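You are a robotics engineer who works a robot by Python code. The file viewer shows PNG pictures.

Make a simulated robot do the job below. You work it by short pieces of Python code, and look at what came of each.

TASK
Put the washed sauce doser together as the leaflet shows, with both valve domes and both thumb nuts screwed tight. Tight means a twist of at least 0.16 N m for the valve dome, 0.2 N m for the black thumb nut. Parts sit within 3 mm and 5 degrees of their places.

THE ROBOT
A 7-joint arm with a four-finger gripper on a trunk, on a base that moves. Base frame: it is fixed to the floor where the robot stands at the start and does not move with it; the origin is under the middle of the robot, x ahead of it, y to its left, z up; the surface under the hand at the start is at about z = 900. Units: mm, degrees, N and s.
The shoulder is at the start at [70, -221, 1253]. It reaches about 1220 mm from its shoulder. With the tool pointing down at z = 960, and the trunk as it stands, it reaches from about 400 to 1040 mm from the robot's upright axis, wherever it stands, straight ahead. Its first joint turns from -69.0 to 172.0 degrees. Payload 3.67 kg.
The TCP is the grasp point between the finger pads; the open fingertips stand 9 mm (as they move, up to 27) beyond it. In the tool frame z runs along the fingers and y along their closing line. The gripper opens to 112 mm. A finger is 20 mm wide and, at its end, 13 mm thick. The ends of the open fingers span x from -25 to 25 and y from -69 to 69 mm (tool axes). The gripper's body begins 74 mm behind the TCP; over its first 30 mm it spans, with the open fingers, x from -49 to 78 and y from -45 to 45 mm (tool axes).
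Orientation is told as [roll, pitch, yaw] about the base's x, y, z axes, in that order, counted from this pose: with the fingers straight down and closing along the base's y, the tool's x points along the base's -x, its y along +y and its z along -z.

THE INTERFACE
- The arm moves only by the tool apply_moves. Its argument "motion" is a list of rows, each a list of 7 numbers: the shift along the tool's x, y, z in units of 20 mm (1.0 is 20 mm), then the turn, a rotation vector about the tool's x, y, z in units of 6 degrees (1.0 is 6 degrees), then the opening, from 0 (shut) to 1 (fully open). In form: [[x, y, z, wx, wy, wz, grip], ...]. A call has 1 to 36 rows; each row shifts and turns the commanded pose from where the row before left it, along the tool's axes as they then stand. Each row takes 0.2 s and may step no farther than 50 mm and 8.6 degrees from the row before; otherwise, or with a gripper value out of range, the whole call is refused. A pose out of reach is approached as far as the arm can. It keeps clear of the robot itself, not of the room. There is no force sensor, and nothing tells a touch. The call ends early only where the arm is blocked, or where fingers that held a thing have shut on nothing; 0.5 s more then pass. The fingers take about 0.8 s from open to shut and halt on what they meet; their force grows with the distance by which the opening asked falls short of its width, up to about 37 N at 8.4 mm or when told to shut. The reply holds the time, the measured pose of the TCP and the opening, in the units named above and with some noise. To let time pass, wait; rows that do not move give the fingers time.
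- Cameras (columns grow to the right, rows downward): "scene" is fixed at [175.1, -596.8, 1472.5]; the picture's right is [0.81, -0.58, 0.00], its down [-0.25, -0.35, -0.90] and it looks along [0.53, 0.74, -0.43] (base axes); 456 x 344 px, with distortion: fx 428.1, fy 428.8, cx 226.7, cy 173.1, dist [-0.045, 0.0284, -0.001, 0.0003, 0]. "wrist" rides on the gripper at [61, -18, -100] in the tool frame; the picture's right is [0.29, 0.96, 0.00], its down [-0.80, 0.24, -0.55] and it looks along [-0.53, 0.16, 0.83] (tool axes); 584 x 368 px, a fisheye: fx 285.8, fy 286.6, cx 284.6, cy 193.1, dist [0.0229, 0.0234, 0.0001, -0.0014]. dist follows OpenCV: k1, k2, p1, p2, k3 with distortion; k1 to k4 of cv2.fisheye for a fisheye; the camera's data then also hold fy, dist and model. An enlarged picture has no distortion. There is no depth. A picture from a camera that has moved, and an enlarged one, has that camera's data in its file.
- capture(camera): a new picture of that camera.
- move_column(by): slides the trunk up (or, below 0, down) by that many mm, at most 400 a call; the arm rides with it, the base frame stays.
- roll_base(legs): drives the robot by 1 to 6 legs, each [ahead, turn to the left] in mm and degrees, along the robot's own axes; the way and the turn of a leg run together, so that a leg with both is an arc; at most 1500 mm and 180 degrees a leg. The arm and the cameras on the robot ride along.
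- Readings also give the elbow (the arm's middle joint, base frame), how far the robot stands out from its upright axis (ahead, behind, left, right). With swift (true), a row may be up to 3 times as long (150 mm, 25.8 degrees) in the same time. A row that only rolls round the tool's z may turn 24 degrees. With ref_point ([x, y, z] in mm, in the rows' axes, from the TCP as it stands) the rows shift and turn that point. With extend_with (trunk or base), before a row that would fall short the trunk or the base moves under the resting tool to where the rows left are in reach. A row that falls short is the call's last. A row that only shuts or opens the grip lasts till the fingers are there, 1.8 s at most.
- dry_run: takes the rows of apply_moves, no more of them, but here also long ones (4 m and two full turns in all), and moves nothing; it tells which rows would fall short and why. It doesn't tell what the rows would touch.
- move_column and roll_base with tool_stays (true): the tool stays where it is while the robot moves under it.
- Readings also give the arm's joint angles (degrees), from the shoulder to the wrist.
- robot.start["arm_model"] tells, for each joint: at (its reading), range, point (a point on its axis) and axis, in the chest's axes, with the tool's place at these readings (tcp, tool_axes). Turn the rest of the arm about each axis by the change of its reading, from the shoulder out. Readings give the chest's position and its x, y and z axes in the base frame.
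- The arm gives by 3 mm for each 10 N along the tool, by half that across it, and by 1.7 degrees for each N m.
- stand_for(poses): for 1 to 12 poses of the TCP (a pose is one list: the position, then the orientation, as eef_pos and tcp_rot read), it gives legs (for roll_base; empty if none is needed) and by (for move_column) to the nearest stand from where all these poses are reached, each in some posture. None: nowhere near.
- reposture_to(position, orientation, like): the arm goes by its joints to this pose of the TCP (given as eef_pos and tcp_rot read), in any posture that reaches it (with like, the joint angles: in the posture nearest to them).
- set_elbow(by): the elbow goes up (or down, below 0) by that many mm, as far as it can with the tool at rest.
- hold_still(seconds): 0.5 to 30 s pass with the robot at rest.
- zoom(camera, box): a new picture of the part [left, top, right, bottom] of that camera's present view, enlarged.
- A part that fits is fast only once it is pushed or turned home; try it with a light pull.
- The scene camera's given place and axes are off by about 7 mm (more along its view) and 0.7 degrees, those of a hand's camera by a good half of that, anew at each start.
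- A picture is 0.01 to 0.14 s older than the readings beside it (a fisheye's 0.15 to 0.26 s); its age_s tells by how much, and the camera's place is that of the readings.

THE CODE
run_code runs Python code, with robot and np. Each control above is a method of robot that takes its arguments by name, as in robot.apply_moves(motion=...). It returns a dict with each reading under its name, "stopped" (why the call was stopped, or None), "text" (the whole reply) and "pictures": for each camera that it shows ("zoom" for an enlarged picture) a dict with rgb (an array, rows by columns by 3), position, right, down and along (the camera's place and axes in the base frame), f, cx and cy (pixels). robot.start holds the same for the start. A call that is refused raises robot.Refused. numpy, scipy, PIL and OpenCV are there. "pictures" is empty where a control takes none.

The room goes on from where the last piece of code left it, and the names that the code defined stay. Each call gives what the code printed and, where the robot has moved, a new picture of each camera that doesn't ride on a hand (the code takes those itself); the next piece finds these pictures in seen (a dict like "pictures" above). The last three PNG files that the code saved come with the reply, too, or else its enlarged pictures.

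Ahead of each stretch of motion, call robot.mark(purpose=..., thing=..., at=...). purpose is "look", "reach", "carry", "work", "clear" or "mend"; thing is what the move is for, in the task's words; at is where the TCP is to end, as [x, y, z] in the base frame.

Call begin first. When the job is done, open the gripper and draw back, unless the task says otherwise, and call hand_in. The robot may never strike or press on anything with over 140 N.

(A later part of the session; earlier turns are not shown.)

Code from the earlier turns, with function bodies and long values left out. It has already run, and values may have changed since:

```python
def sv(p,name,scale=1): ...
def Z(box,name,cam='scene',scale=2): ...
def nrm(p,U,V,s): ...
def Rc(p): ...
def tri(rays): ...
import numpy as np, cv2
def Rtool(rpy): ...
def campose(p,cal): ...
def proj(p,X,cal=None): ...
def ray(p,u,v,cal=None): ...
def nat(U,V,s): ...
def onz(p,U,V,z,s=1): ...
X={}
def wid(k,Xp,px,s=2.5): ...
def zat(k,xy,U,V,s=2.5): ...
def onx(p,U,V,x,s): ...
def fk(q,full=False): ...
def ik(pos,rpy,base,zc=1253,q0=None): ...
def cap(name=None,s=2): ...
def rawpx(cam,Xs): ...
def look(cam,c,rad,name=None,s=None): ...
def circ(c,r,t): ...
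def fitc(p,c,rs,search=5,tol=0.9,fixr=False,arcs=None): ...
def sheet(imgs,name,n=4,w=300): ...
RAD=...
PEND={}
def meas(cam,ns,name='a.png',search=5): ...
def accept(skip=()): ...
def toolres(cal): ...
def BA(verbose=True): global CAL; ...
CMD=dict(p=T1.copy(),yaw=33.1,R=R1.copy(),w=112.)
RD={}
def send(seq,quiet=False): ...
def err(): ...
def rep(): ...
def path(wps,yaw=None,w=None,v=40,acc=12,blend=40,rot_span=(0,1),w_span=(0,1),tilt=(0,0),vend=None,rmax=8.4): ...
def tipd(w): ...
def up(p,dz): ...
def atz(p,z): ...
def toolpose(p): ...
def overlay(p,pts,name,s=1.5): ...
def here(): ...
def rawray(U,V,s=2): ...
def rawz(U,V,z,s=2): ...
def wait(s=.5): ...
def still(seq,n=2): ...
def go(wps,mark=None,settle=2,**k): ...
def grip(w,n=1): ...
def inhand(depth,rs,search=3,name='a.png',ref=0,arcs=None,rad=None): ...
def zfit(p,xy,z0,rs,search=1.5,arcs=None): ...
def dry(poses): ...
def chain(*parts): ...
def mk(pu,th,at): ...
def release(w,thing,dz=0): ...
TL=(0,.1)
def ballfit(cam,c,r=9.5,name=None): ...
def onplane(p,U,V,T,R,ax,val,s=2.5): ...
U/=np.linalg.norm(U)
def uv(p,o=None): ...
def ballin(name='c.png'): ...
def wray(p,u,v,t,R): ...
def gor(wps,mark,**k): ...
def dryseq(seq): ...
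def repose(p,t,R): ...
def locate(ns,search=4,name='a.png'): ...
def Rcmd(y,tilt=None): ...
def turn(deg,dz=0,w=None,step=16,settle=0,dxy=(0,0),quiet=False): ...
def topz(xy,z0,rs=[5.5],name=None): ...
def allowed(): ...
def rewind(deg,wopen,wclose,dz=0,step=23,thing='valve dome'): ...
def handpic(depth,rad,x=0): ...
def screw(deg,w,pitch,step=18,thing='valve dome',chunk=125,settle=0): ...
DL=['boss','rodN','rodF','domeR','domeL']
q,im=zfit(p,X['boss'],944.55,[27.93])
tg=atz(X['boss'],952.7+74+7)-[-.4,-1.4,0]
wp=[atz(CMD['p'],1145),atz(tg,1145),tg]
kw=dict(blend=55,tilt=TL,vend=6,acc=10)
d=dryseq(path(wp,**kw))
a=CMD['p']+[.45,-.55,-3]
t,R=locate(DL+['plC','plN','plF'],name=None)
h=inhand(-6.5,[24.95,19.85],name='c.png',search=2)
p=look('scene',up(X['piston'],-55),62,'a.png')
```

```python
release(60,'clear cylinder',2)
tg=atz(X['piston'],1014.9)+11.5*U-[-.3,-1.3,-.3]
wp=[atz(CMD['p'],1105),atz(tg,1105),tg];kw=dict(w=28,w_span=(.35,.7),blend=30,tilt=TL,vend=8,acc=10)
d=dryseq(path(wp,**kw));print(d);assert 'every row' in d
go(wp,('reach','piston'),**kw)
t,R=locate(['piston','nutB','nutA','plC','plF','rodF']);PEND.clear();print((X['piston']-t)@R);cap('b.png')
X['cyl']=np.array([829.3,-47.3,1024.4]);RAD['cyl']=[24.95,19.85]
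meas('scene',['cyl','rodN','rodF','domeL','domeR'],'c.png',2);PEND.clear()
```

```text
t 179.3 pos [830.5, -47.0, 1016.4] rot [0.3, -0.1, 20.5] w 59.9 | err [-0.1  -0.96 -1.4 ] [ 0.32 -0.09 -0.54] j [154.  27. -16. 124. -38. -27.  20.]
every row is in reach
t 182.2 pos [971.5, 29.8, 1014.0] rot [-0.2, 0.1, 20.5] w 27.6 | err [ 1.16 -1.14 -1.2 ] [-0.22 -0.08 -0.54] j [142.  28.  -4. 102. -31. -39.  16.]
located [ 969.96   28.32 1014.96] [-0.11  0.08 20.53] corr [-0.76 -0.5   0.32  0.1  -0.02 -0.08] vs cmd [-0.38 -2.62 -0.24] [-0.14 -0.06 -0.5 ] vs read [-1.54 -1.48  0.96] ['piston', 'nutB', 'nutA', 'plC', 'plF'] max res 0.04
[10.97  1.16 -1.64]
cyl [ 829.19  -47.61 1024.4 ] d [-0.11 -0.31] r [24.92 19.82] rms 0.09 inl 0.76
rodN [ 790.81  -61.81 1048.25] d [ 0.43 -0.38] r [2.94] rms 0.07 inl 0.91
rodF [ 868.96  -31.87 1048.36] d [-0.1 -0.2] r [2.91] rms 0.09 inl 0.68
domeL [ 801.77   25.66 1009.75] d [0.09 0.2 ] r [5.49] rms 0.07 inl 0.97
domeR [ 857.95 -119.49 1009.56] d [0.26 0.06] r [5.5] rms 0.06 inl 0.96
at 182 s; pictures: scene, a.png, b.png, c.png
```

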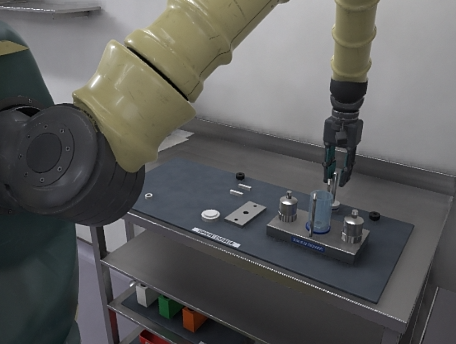

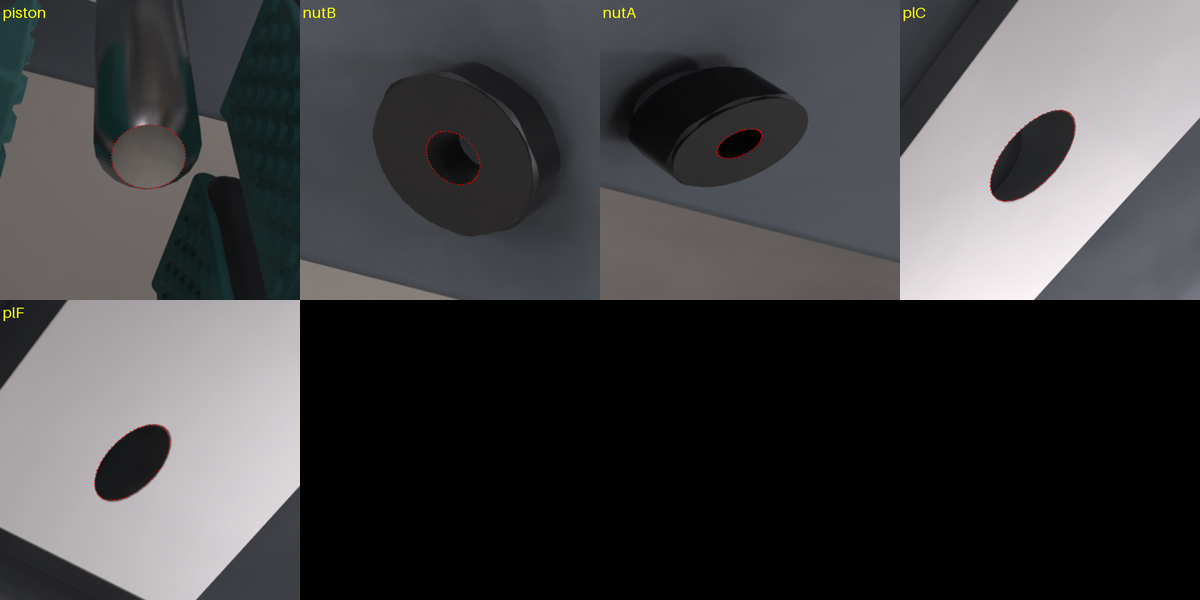

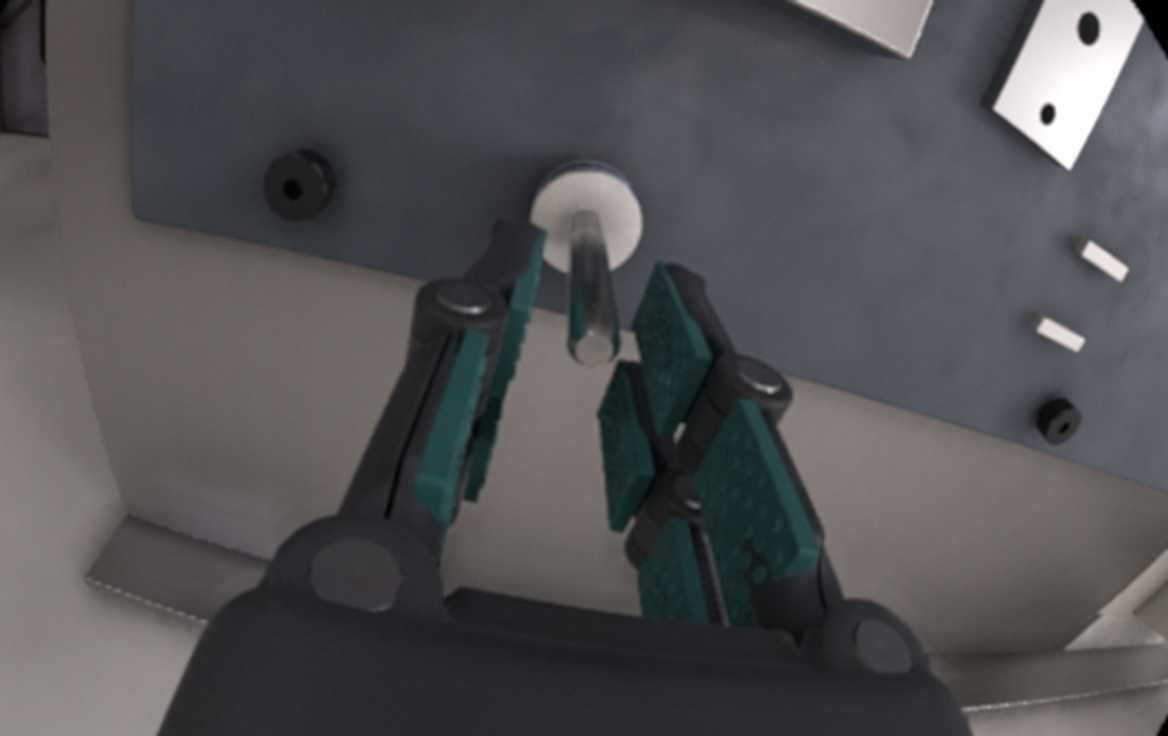

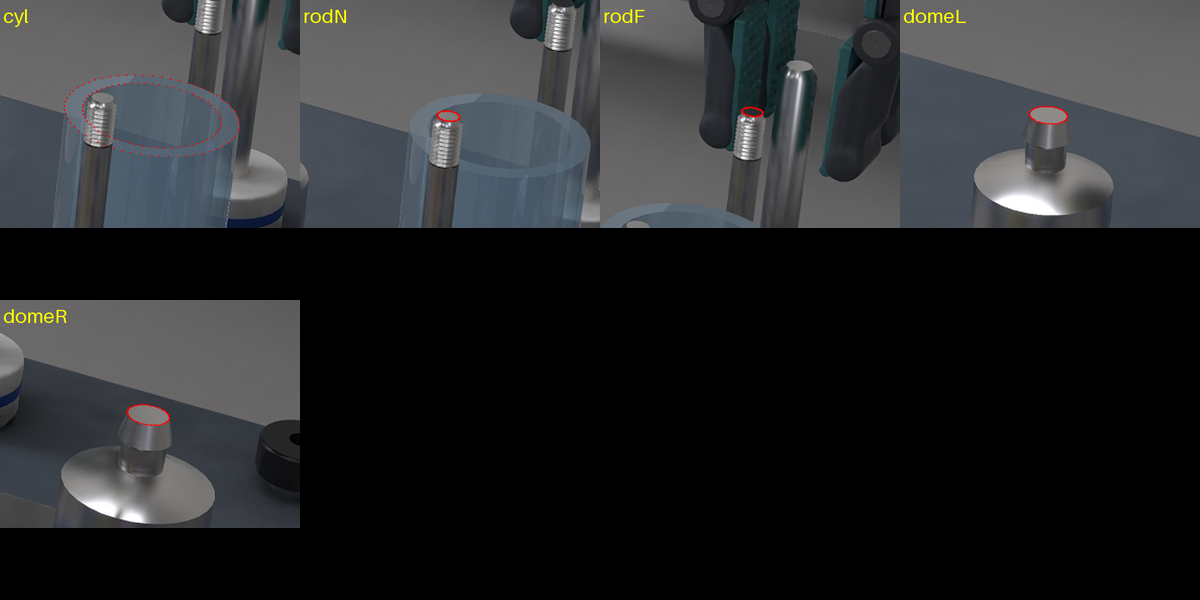

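```python
pw=repose(look('wrist',atz(X['piston'],928.5),26),t,R);q,im=zfit(pw,X['piston'],928.5,[19.5],search=2);im.save('x.png');HEADZ=q[2]
send([(CMD['p']+CMD['R']@[0,1.1,0],CMD['R'],28,CMD['yaw'])],True);grip(3.5,0);assert 9<RD['grip_width']<13
tg=atz(X['cyl'],1024.4+106.4+10)+11*U-[-.5,-1.5,0]
wp=[atz(CMD['p'],1190),atz(tg,1190),tg];kw=dict(blend=40,tilt=TL,vend=6,acc=10,v=32)
d=dryseq(path(wp,**kw));print(d);assert 'every row' in d
go(wp,('carry','piston'),**kw)
DL=['rodN','rodF','domeR','domeL','boss']
t,R=locate(DL+['plC','plN','plF','nutB']);PEND.clear()
c0=t+R@[11,0,1014.96-HEADZ];pw=repose(look('wrist',c0,36,'c.png'),t,R)
p=look('scene',up(X['cyl'],15),38,'b.png');
```

```text
zfit [959.32  25.53 930.37] side 0.05 r [19.39] inl 0.68
t 183.3 pos [971.1, 31.4, 1013.8] rot [-0.2, 0.1, 20.5] w 12.0 | err [ 1.16 -0.57 -1.4 ] [-0.22 -0.08 -0.54] j [142.  28.  -4. 102. -31. -39.  16.]
every row is in reach
t 186.9 pos [839.5, -43.1, 1138.7] rot [-0.2, 0.1, 20.5] w 12.0 | err [-0.59 -1.2  -2.1 ] [-0.22 -0.08 -0.54] j [167.  27. -14. 122. -34. -43.  18.]
located [ 839.25  -43.4  1139.62] [-0.16  0.15 20.53] corr [-0.25  0.34 -0.8  -0.05 -0.05 -0.05] vs cmd [-0.84 -1.5  -1.18] [-0.2  -0.01 -0.5 ] vs read [-0.25 -0.3   0.92] ['rodN', 'domeR', 'domeL', 'plC', 'plN', 'plF', 'nutB'] max res 0.34
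at 187 s; pictures: scene, a.png, c.png, b.png
```

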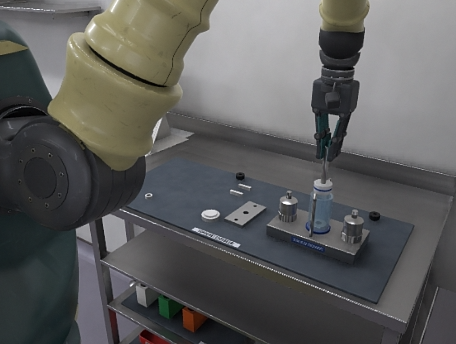

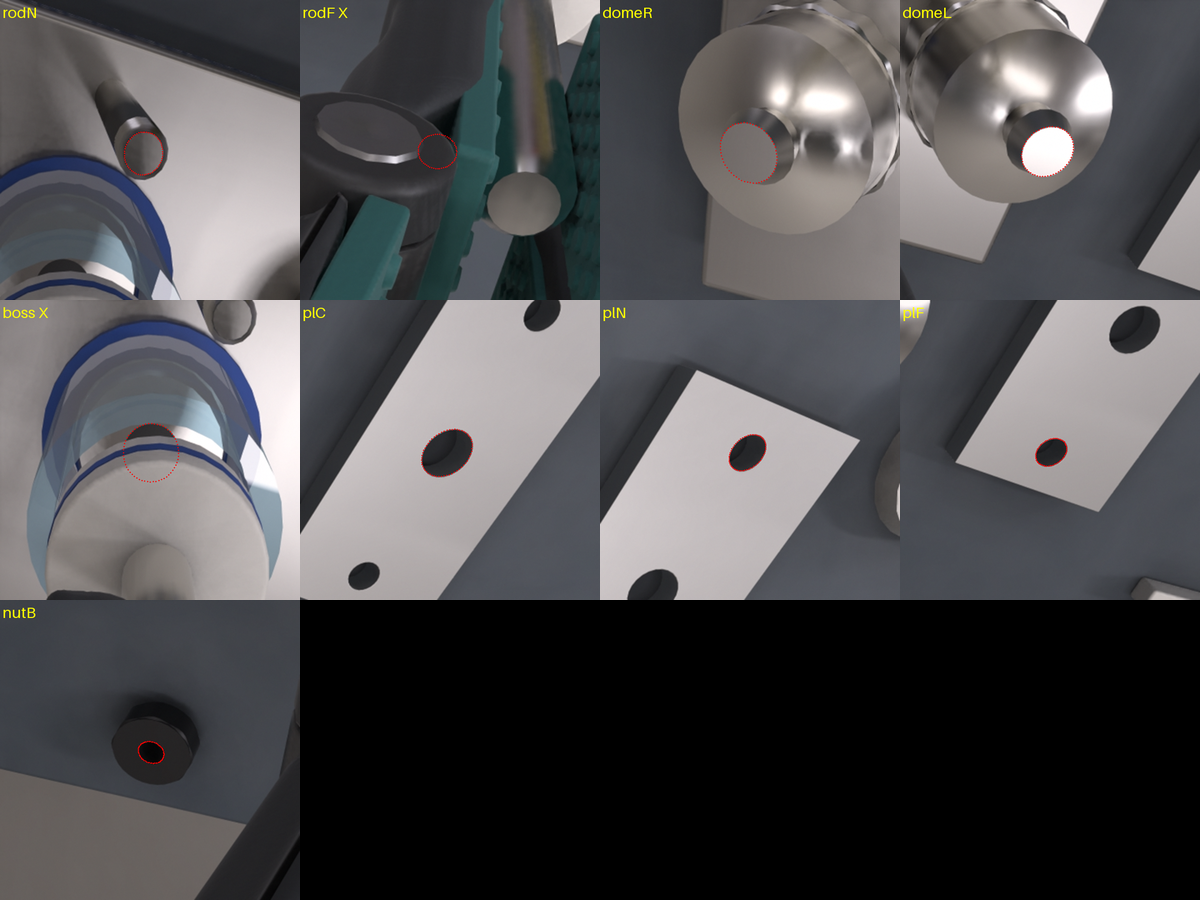

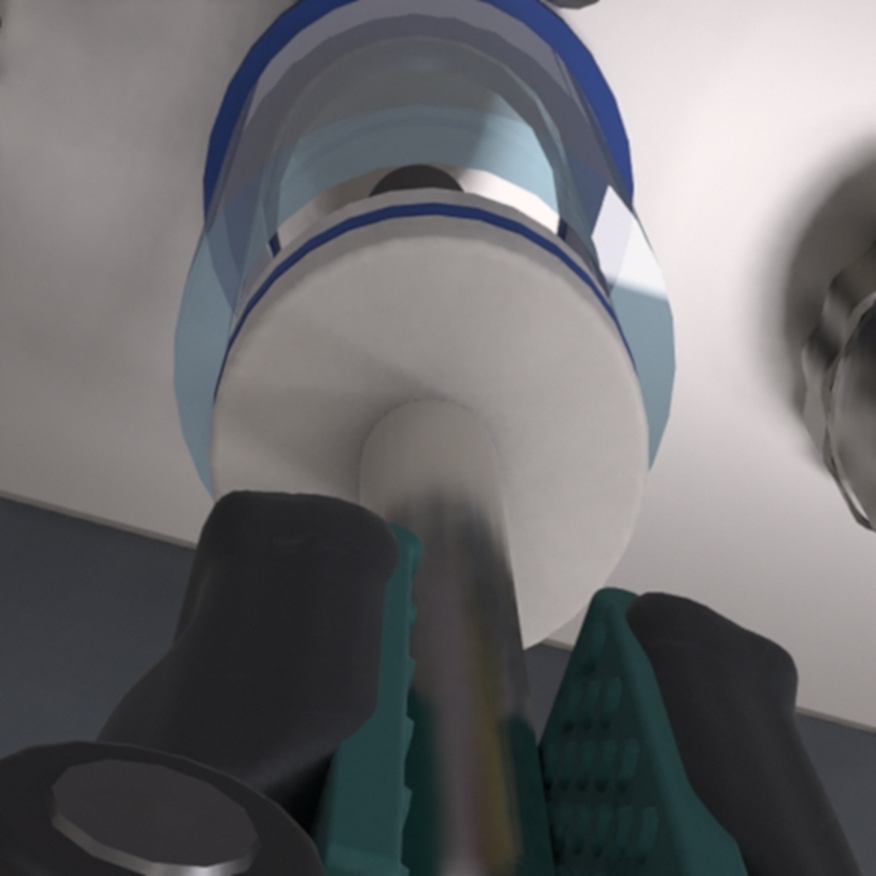

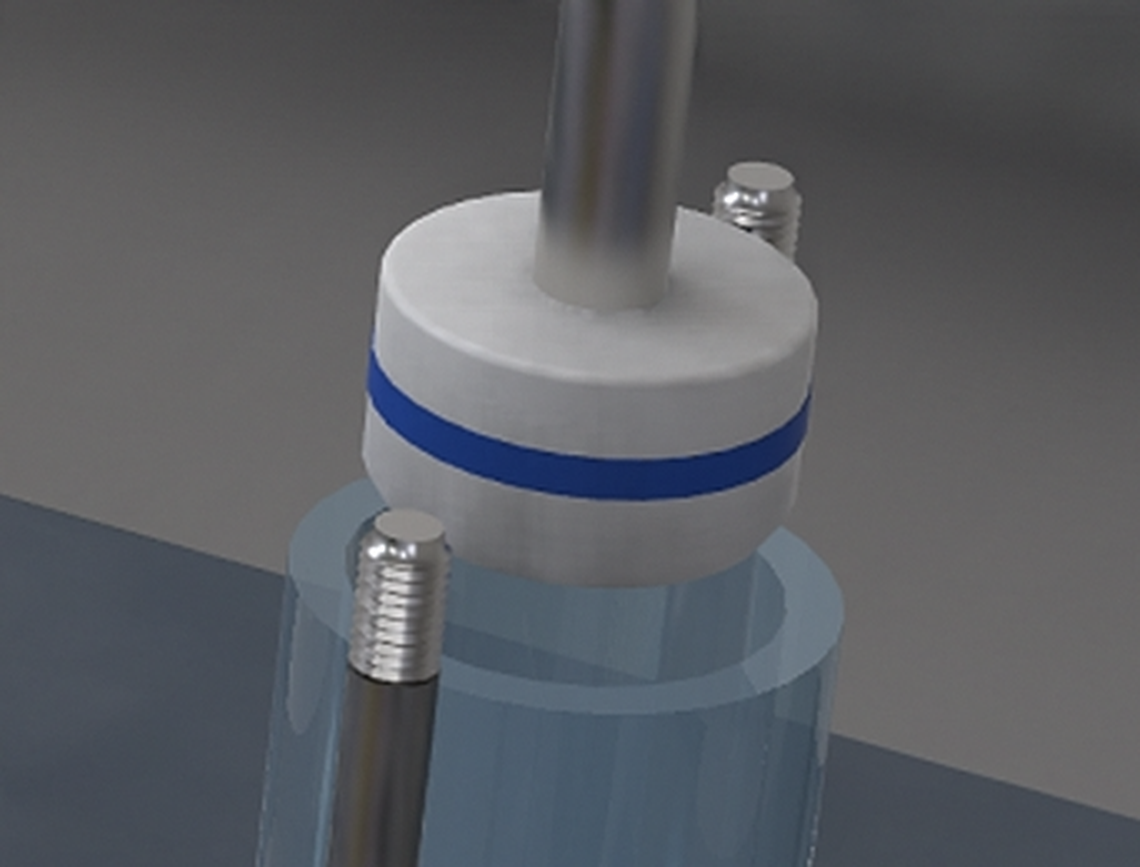

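```python
def two(p1,p2,c,rs,a1,a2,search=1.5,fixr=False):
    f1=fitc(p1,c,rs,search,arcs=a1,tol=.6,fixr=fixr);f2=fitc(p2,c,rs,search,arcs=a2,tol=.6,fixr=fixr)
    x,e=tri([ray(p1,*proj(p1,f1['c'])[0]),ray(p2,*proj(p2,f2['c'])[0])]);print(f1['c'],f1['r'],f2['c'],f2['r'],'->',x,np.array(e));return x,[f1['img'],f2['img']]
print(c0)
xh,i1=two(pw,p,up(c0,-.5),[19.4],[[(20,130),(260,300)]],[[(-50,10),(60,130)]],1)
xt,i2=two(pw,p,X['cyl'],[24.95,19.85],[[(90,300)],[(130,260)]],[[(110,340)],[(110,340)]])
sheet(i1+i2,'a.png',2,550);print(xt-xh,((xh-t)@R))
```

```text
[ 828.81  -47.56 1055.07]
[ 828.24  -47.99 1054.57] [19.68] [ 829.55  -47.28 1054.57] [19.19] -> [ 828.14  -48.27 1055.41] [0.15 0.15]
[ 829.16  -47.35 1024.4 ] [24.86 19.78] [ 829.22  -47.52 1024.4 ] [24.88 19.8 ] -> [ 829.22  -47.41 1024.36] [0.08 0.08]
[  1.08   0.86 -31.04] [11.88 -0.42 84.25]
at 187 s; pictures: a.png
```

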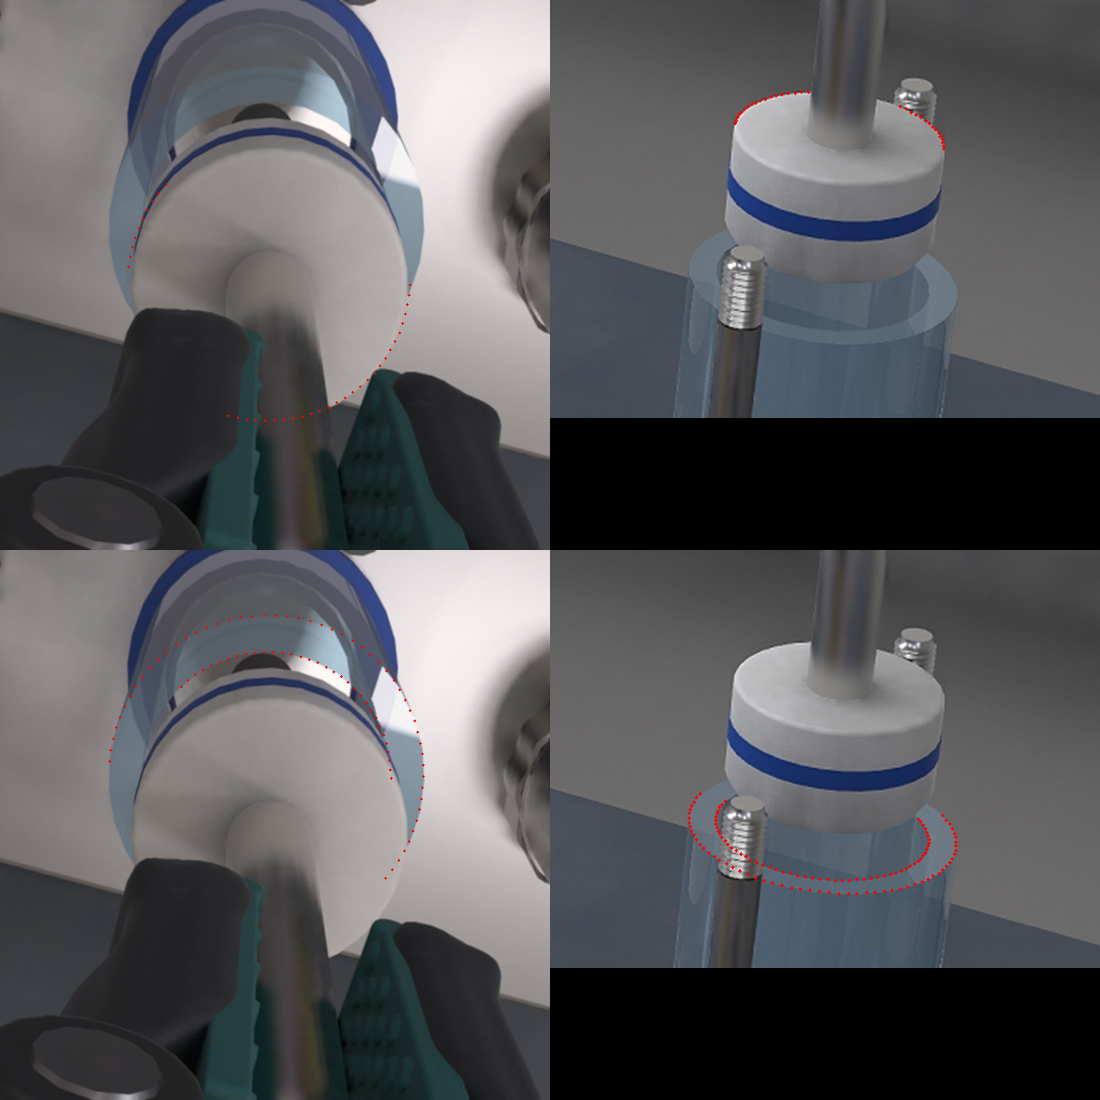

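```python
xb,i1=two(pw,p,up(c0,-8),[19.55],[[(150,280)]],[[(140,300)]],.8,True)
xb2,i2=two(pw,p,up(c0,-12),[19.55],[[(150,280)]],[[(140,300)]],.8,True);sheet(i1+i2,'a.png',2,550)
sh=xt-(xb+xb2)/2;print(sh);assert np.abs(sh[:2]).max()<1.5
a=CMD['p']+[sh[0],sh[1],-4]
go([a,up(a,-4.7-10)],('carry','piston'),tilt=(.1,.05),acc=2.5,v=3.5,blend=1)
t,R=locate(DL+['plC','plN','plF','nutB'],name=None);PEND.clear()
p=look('scene',up(X['cyl'],0),38,'b.png');
```

```text
[ 828.95  -47.48 1047.07] [19.55] [ 829.46  -47.18 1047.07] [19.55] -> [ 828.9   -47.59 1047.41] [0.05 0.05]
[ 829.5   -46.95 1043.07] [19.55] [ 829.31  -47.45 1043.07] [19.55] -> [ 829.65  -46.99 1042.79] [0.13 0.13]
[ -0.06  -0.12 -20.74]
t 188.8 pos [840.8, -43.6, 1121.6] rot [-0.2, 0.1, 20.5] w 12.0 | err [ 0.77 -1.58 -0.5 ] [-0.32 -0.03 -0.54] j [165.  27. -14. 122. -34. -41.  18.]
located [ 840.05  -44.33 1121.36] [-0.01  0.07 20.57] corr [-1.15 -0.36 -0.36  0.1   0.02  0.05] vs cmd [ 0.02 -2.3  -0.74] [-0.13  0.02 -0.47] vs read [-0.75 -0.73 -0.24] ['domeR', 'domeL', 'plC', 'plN', 'plF', 'nutB'] max res 0.12
at 189 s; pictures: scene, a.png, b.png
```

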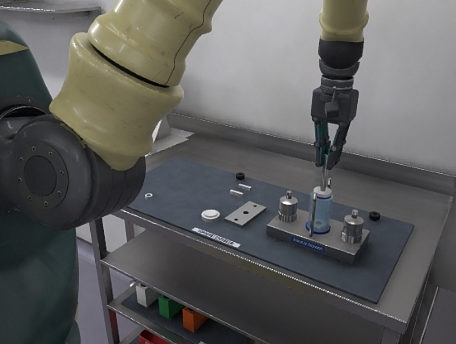

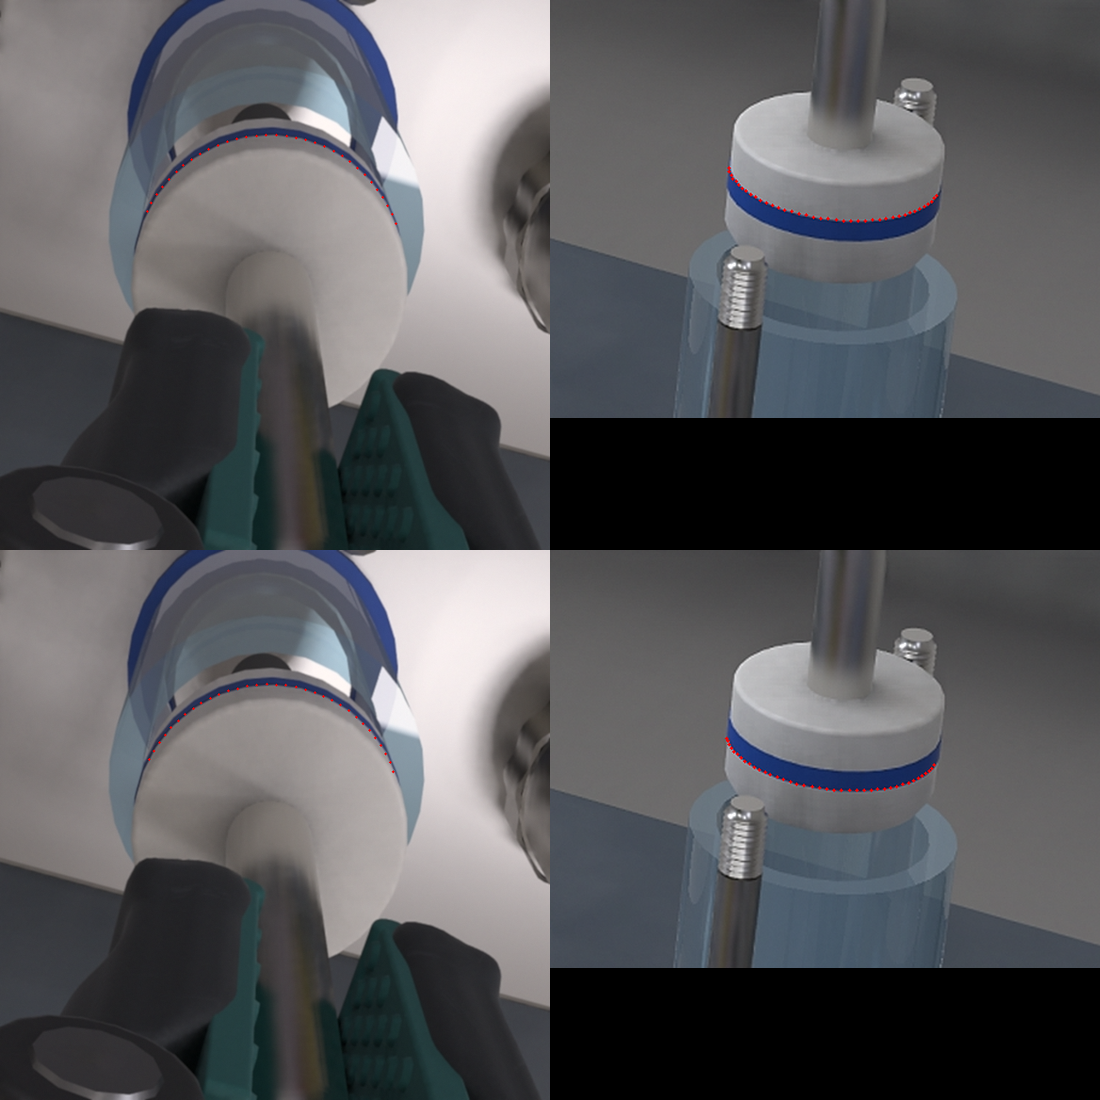

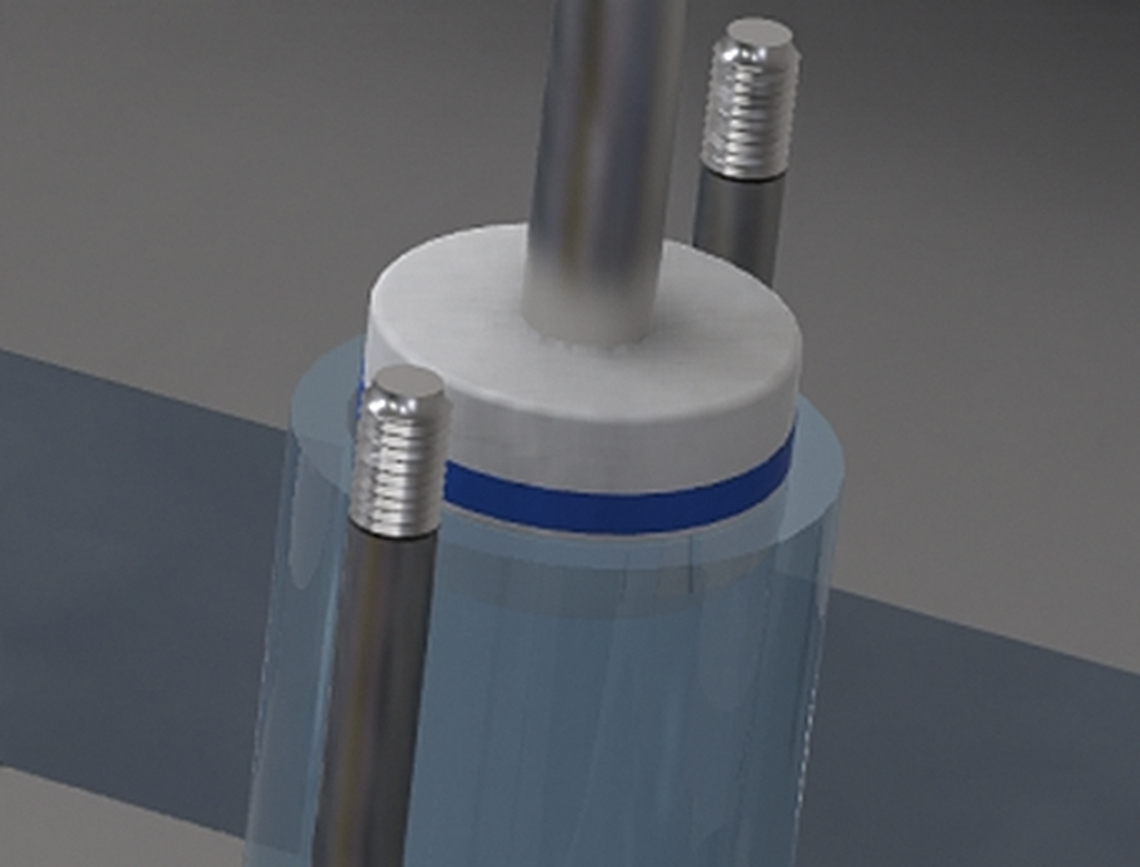

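```python
go([CMD['p']+[-.3,.4,-32]],('work','piston'),tilt=(.1,.05),acc=4,v=6,settle=0)
assert err()[0][2]<6
go([up(CMD['p'],-30.3-2.5)],('work','piston'),tilt=(.1,.05),acc=4,v=6,vend=2.5)
t,R=locate(DL+['plC','plN','plF','nutB'],name=None);PEND.clear()
p=look('scene',up(X['cyl'],-15),75,'b.png');p=look('scene',up(X['boss'],5),35,'c.png');topz(X['cyl'],1060.6,[4.0],'a.png')
```

```text
t 190.4 pos [840.4, -42.3, 1087.6] rot [-0.2, 0.1, 20.5] w 12.0 | err [ 0.67 -0.68 -2.5 ] [-0.32 -0.03 -0.54] j [162.  28. -14. 122. -36. -37.  20.]
t 192.3 pos [841.2, -42.2, 1057.7] rot [-0.3, 0.0, 20.7] w 12.0 | err [ 1.47 -0.58  0.4 ] [-0.38 -0.16 -0.34] j [158.  28. -14. 123. -37. -34.  20.]
located [ 839.42  -43.13 1059.04] [-0.23  0.   20.58] corr [-0.37 -1.26  1.15  0.07 -0.05 -0.03] vs cmd [-0.31 -1.5   1.74] [-0.32 -0.13 -0.46] vs read [-1.78 -0.93  1.34] ['rodF', 'domeR', 'domeL', 'plC', 'plN', 'plF', 'nutB'] max res 0.27
zfit [ 828.84  -46.76 1060.37] side 0.71 r [3.9] inl 0.62
at 192 s; pictures: scene, b.png, c.png, a.png
```

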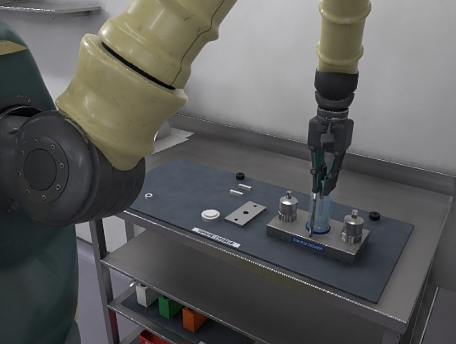

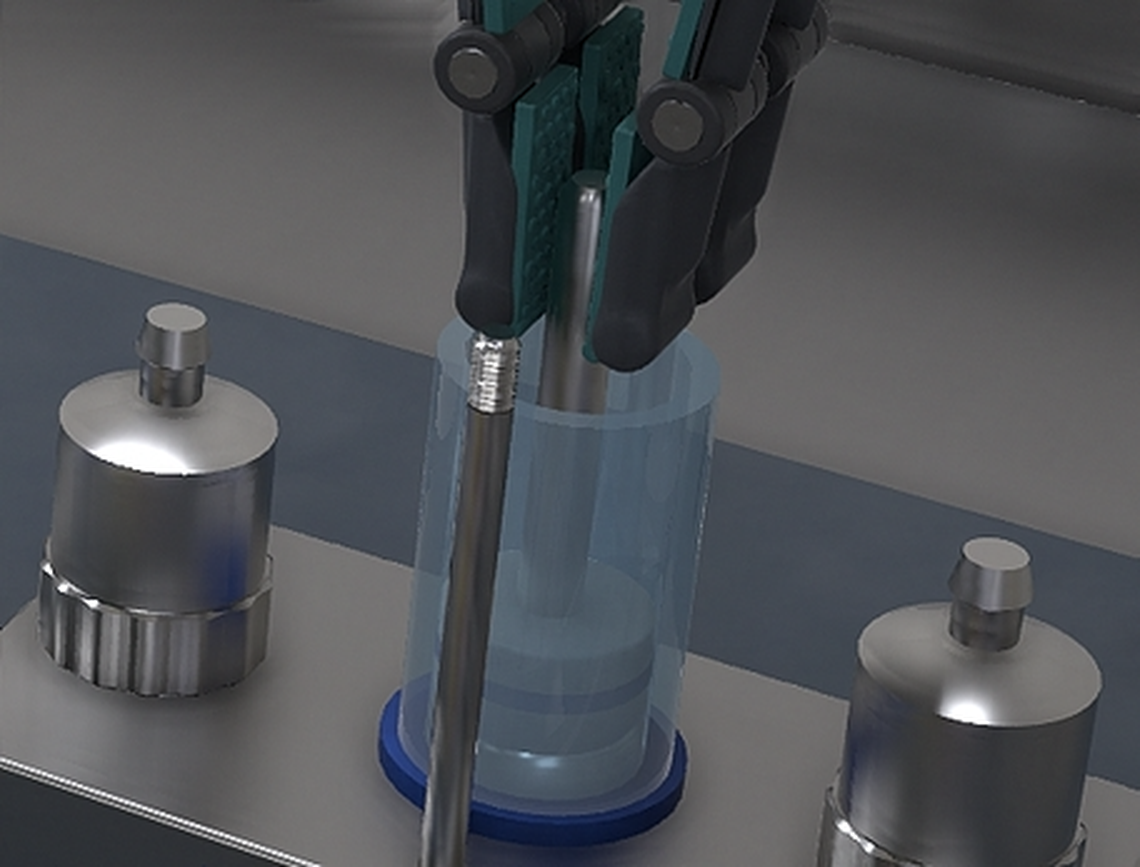

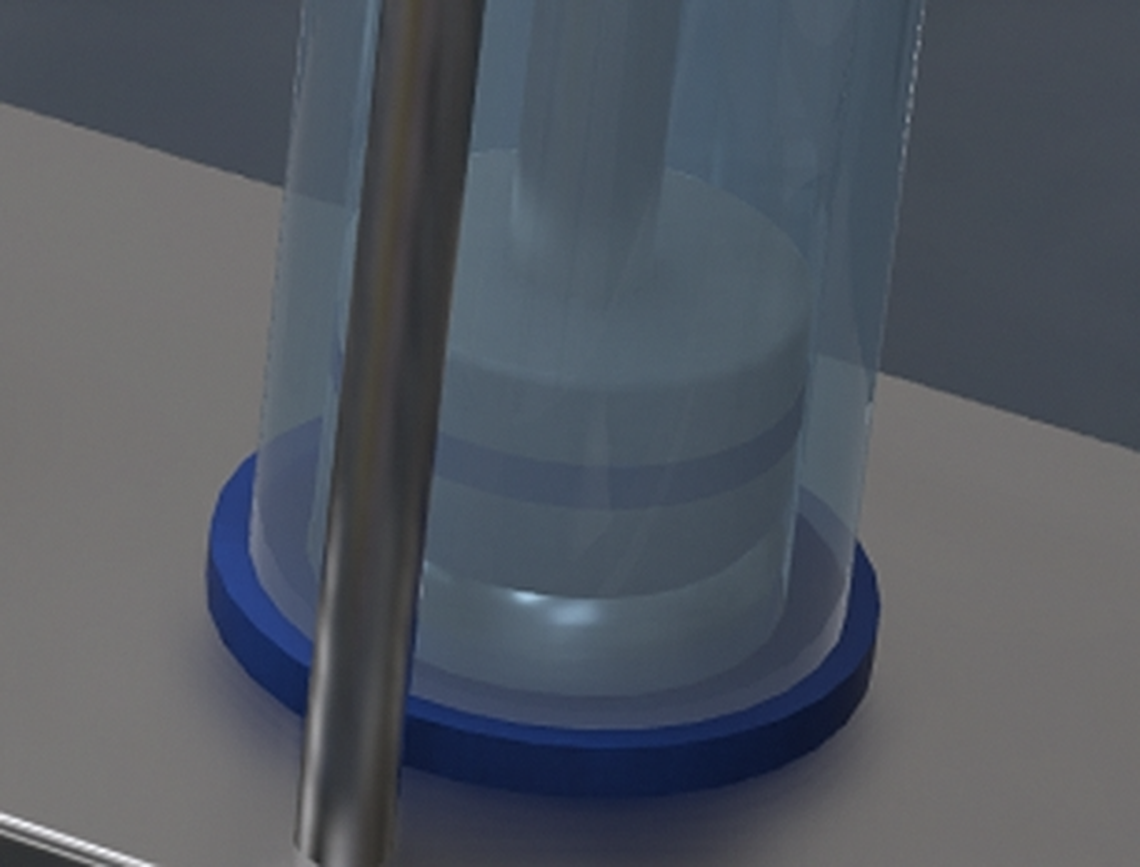

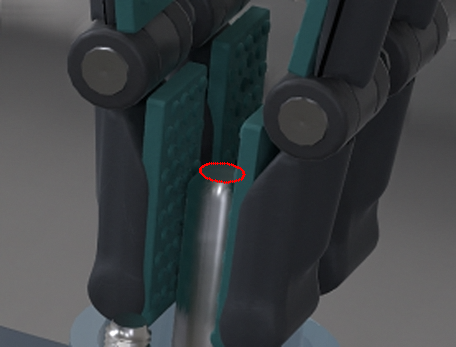

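```python
release(28,'piston',2.3)
d=X['plF']-X['plN'];YP=np.degrees(np.arctan2(d[1],d[0]));print(YP,X['plC'],np.linalg.norm(d),np.linalg.norm(X['rodF']-X['rodN']))
tg=atz(X['plC'],958)-[-.2,-1.5,-.3]
wp=[atz(CMD['p'],1125),atz(tg,1105),tg];kw=dict(w=68,yaw=YP+.5,w_span=(.2,.6),rot_span=(.2,.7),blend=32,tilt=(.1,.05),vend=8,acc=10)
d=dryseq(path(wp,**kw));print(d);assert 'every row' in d
go(wp,('reach','top plate'),**kw)
t,R=locate(['plC','plN','plF','nutA','domeL','nutB']);PEND.clear();print((X['plC']-t)@R);cap('b.png')
X['ptop']=np.array([829.2,-47.1,1060.5]);RAD['ptop']=[4.0]
meas('scene',['cyl','ptop','rodN','rodF'],'c.png',2);PEND.clear()
```

```text
t 193.0 pos [841.4, -42.4, 1058.2] rot [-0.2, 0.0, 20.7] w 27.8 | err [ 1.67 -0.78 -1.4 ] [-0.29 -0.12 -0.34] j [159.  28. -14. 123. -37. -34.  20.]
17.515732944011287 [758.11 129.58 918.5 ] 83.83383761895745 84.11966451403758
every row is in reach
t 196.5 pos [760.4, 130.6, 956.1] rot [0.1, 0.1, 17.7] w 68.2 | err [ 2.09 -0.48 -2.2 ] [-0.04  0.08 -0.32] j [141.  10.   0. 126. -29. -17.  37.]
located [759.42 129.47 958.64] [ 0.16  0.01 17.72] corr [ 0.38 -0.1   0.54  0.01  0.   -0.12] vs cmd [ 1.11 -1.61  0.34] [ 0.05  0.   -0.29] vs read [-0.98 -1.13  2.54] ['plC', 'plN', 'plF', 'nutB'] max res 0.03
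[ 1.21  0.39 40.13]
cyl [ 829.17  -47.58 1024.4 ] d [-0.13 -0.28] r [24.92 19.82] rms 0.08 inl 0.82
ptop [ 828.69  -47.37 1060.5 ] d [-0.51 -0.27] r [3.97] rms 0.06 inl 0.89
rodN [ 790.81  -61.82 1048.25] d [ 0.43 -0.39] r [2.96] rms 0.06 inl 0.94
rodF [ 868.9   -31.86 1048.36] d [-0.16 -0.18] r [2.98] rms 0.07 inl 0.91
at 197 s; pictures: scene, a.png, b.png, c.png
```

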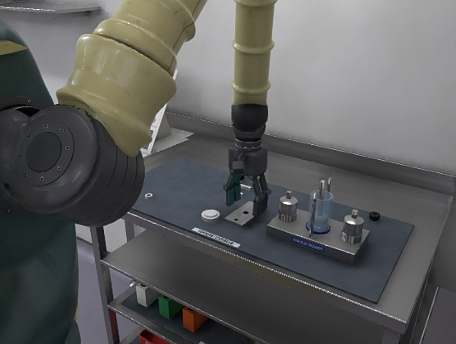

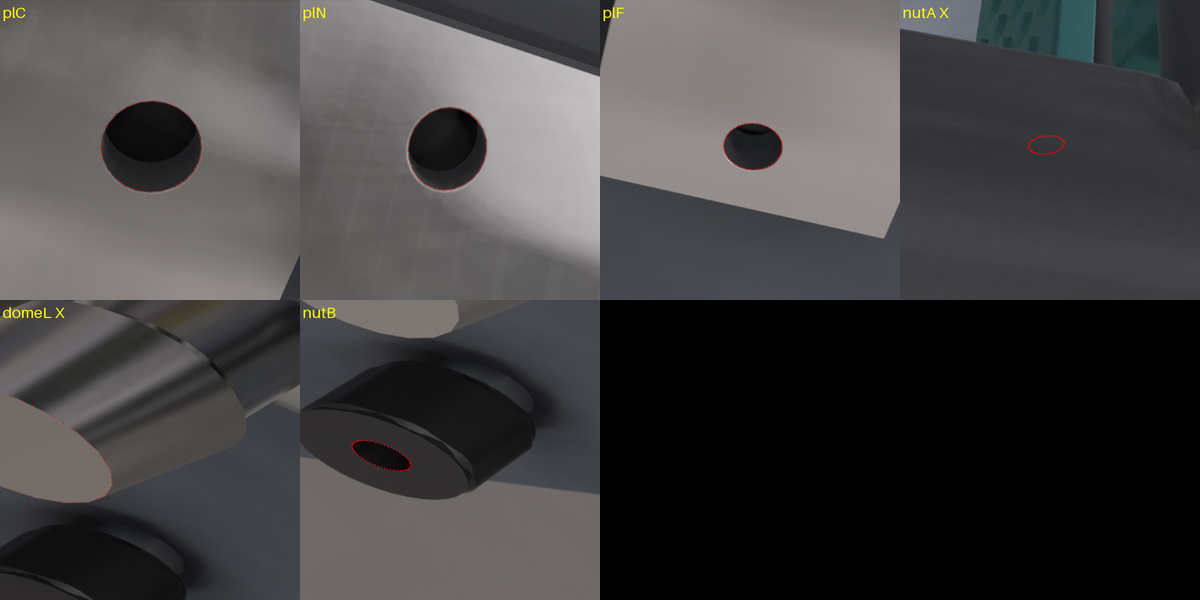

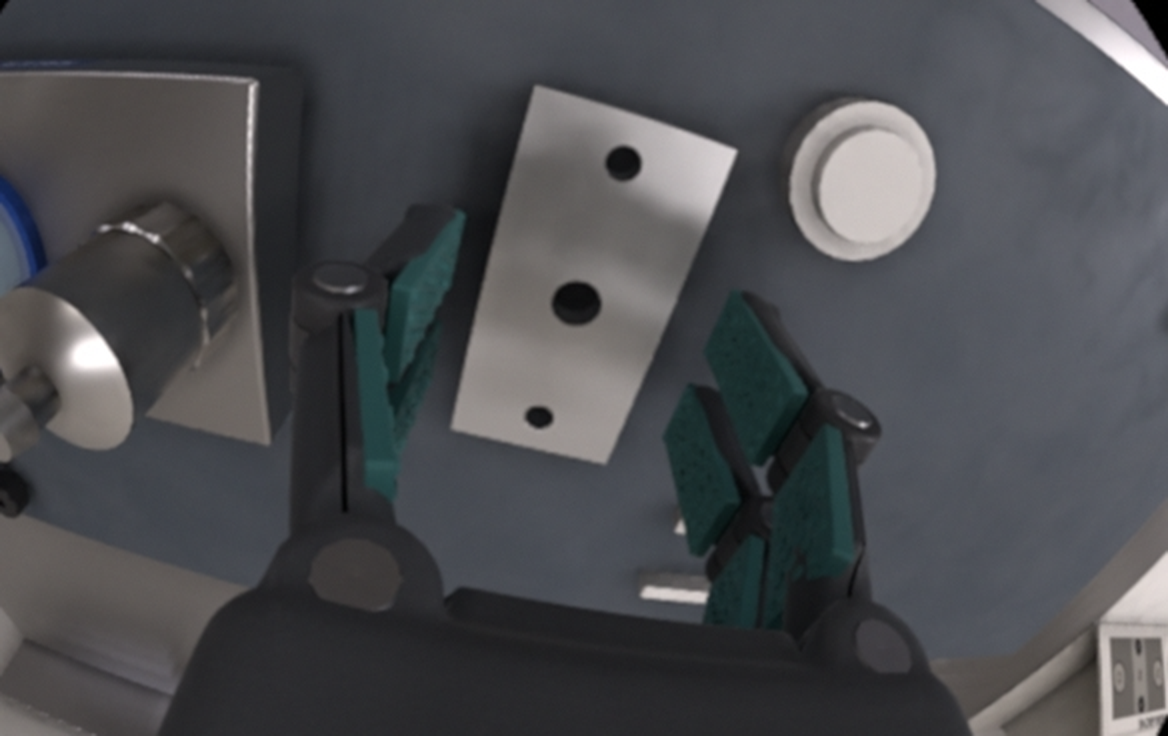

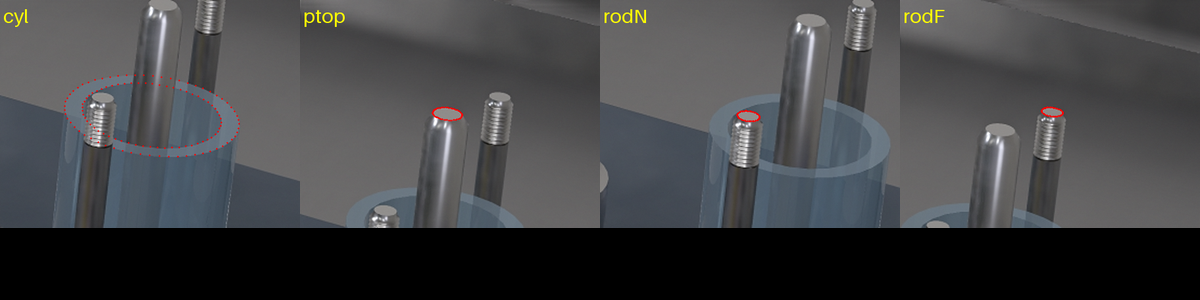

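```python
X['ptop']=np.array([828.75,-47.25,1060.5])
go([CMD['p']+atz(X['plC'],936.2)-t],('reach','top plate'),tilt=(0,.05),yaw=YP+.3,acc=4,v=8,settle=0)
grip(44,0);assert 52<RD['grip_width']<56
MID=(X['rodN']+X['rodF'])/2;d=X['rodF']-X['rodN'];YD=np.degrees(np.arctan2(d[1],d[0]))+.1
tg=atz(MID,1060.5+27.7+6)-[-.5,-1.5,-1.5]
wp=[atz(CMD['p'],1140),atz(tg,1140),tg];kw=dict(yaw=YD+.4,rot_span=(.2,.7),blend=40,tilt=(0,.1),vend=6,acc=9,v=30)
d=dryseq(path(wp,**kw));print(d);assert 'every row' in d
go(wp,('carry','top plate'),**kw)
PL=['rodN','rodF','domeR','domeL','nutB','nutA','ptop']
t,R=locate(PL);PEND.clear();cap('c.png')
def holes():
    out=[];ims=[]
    for x_,r_ in [(42,4.7),(0,7.15),(-42,4.7)]:
        c=t+R@[x_,0,17.7];pw=repose(look('wrist',c,r_+8),t,R);ps=look('scene',c,r_+10);x,i=two(pw,ps,c,[r_],None,None,2);out.append(x);ims+=i
    sheet(ims,'x.png',6,200);return out
H=holes();print([(h-t)@R for h in H]);print(X['rodN']-H[0],X['ptop']-H[1],X['rodF']-H[2])
p=look('scene',up(X['ptop'],0),60,'b.png');
```

```text
t 197.8 pos [758.1, 129.4, 934.3] rot [0.1, 0.1, 17.7] w 68.2 | err [ 1.09 -1.79 -1.56] [ 0.06  0.08 -0.12] j [138.  10.  -0. 125. -29. -14.  37.]
t 198.8 pos [760.2, 130.4, 934.5] rot [0.1, 0.1, 17.2] w 54.0 | err [ 3.19 -0.79 -1.36] [ 0.07  0.08 -0.62] j [138.  10.  -0. 125. -29. -15.  37.]
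every row is in reach
t 202.8 pos [832.1, -45.1, 1094.3] rot [0.1, -0.1, 20.6] w 54.0 | err [ 1.88 -0.05 -1.4 ] [ 0.13 -0.16 -0.62] j [163.  28. -15. 124. -37. -37.  20.]
located [ 830.26  -46.8  1094.83] [ 0.03 -0.   20.62] corr [ 0.86 -1.89 -0.42 -0.   -0.01  0.02] vs cmd [ 0.04 -1.75 -0.87] [ 0.03 -0.09 -0.6 ] vs read [-1.84 -1.7   0.53] ['domeL', 'nutA'] max res 0.01
[ 791.61  -61.11 1077.13] [4.86] [ 791.78  -60.23 1077.13] [4.7] -> [ 791.38  -60.96 1077.47] [0.29 0.29]
[ 830.96  -46.38 1077.13] [7.21] [ 831.22  -45.48 1077.13] [7.15] -> [ 830.55  -46.37 1077.64] [0.26 0.26]
[ 870.3   -31.63 1077.13] [4.79] [ 870.66  -30.56 1077.13] [4.71] -> [ 869.43  -31.88 1077.98] [0.25 0.25]
[array([41.37,  0.43, 17.36]), array([-0.42,  0.29, 17.19]), array([-41.92,   0.16,  16.86])]
[ -1.    -0.48 -29.22] [ -1.8   -0.88 -17.14] [ -0.37   0.2  -29.62]
at 203 s; pictures: scene, c.png, x.png, b.png
```

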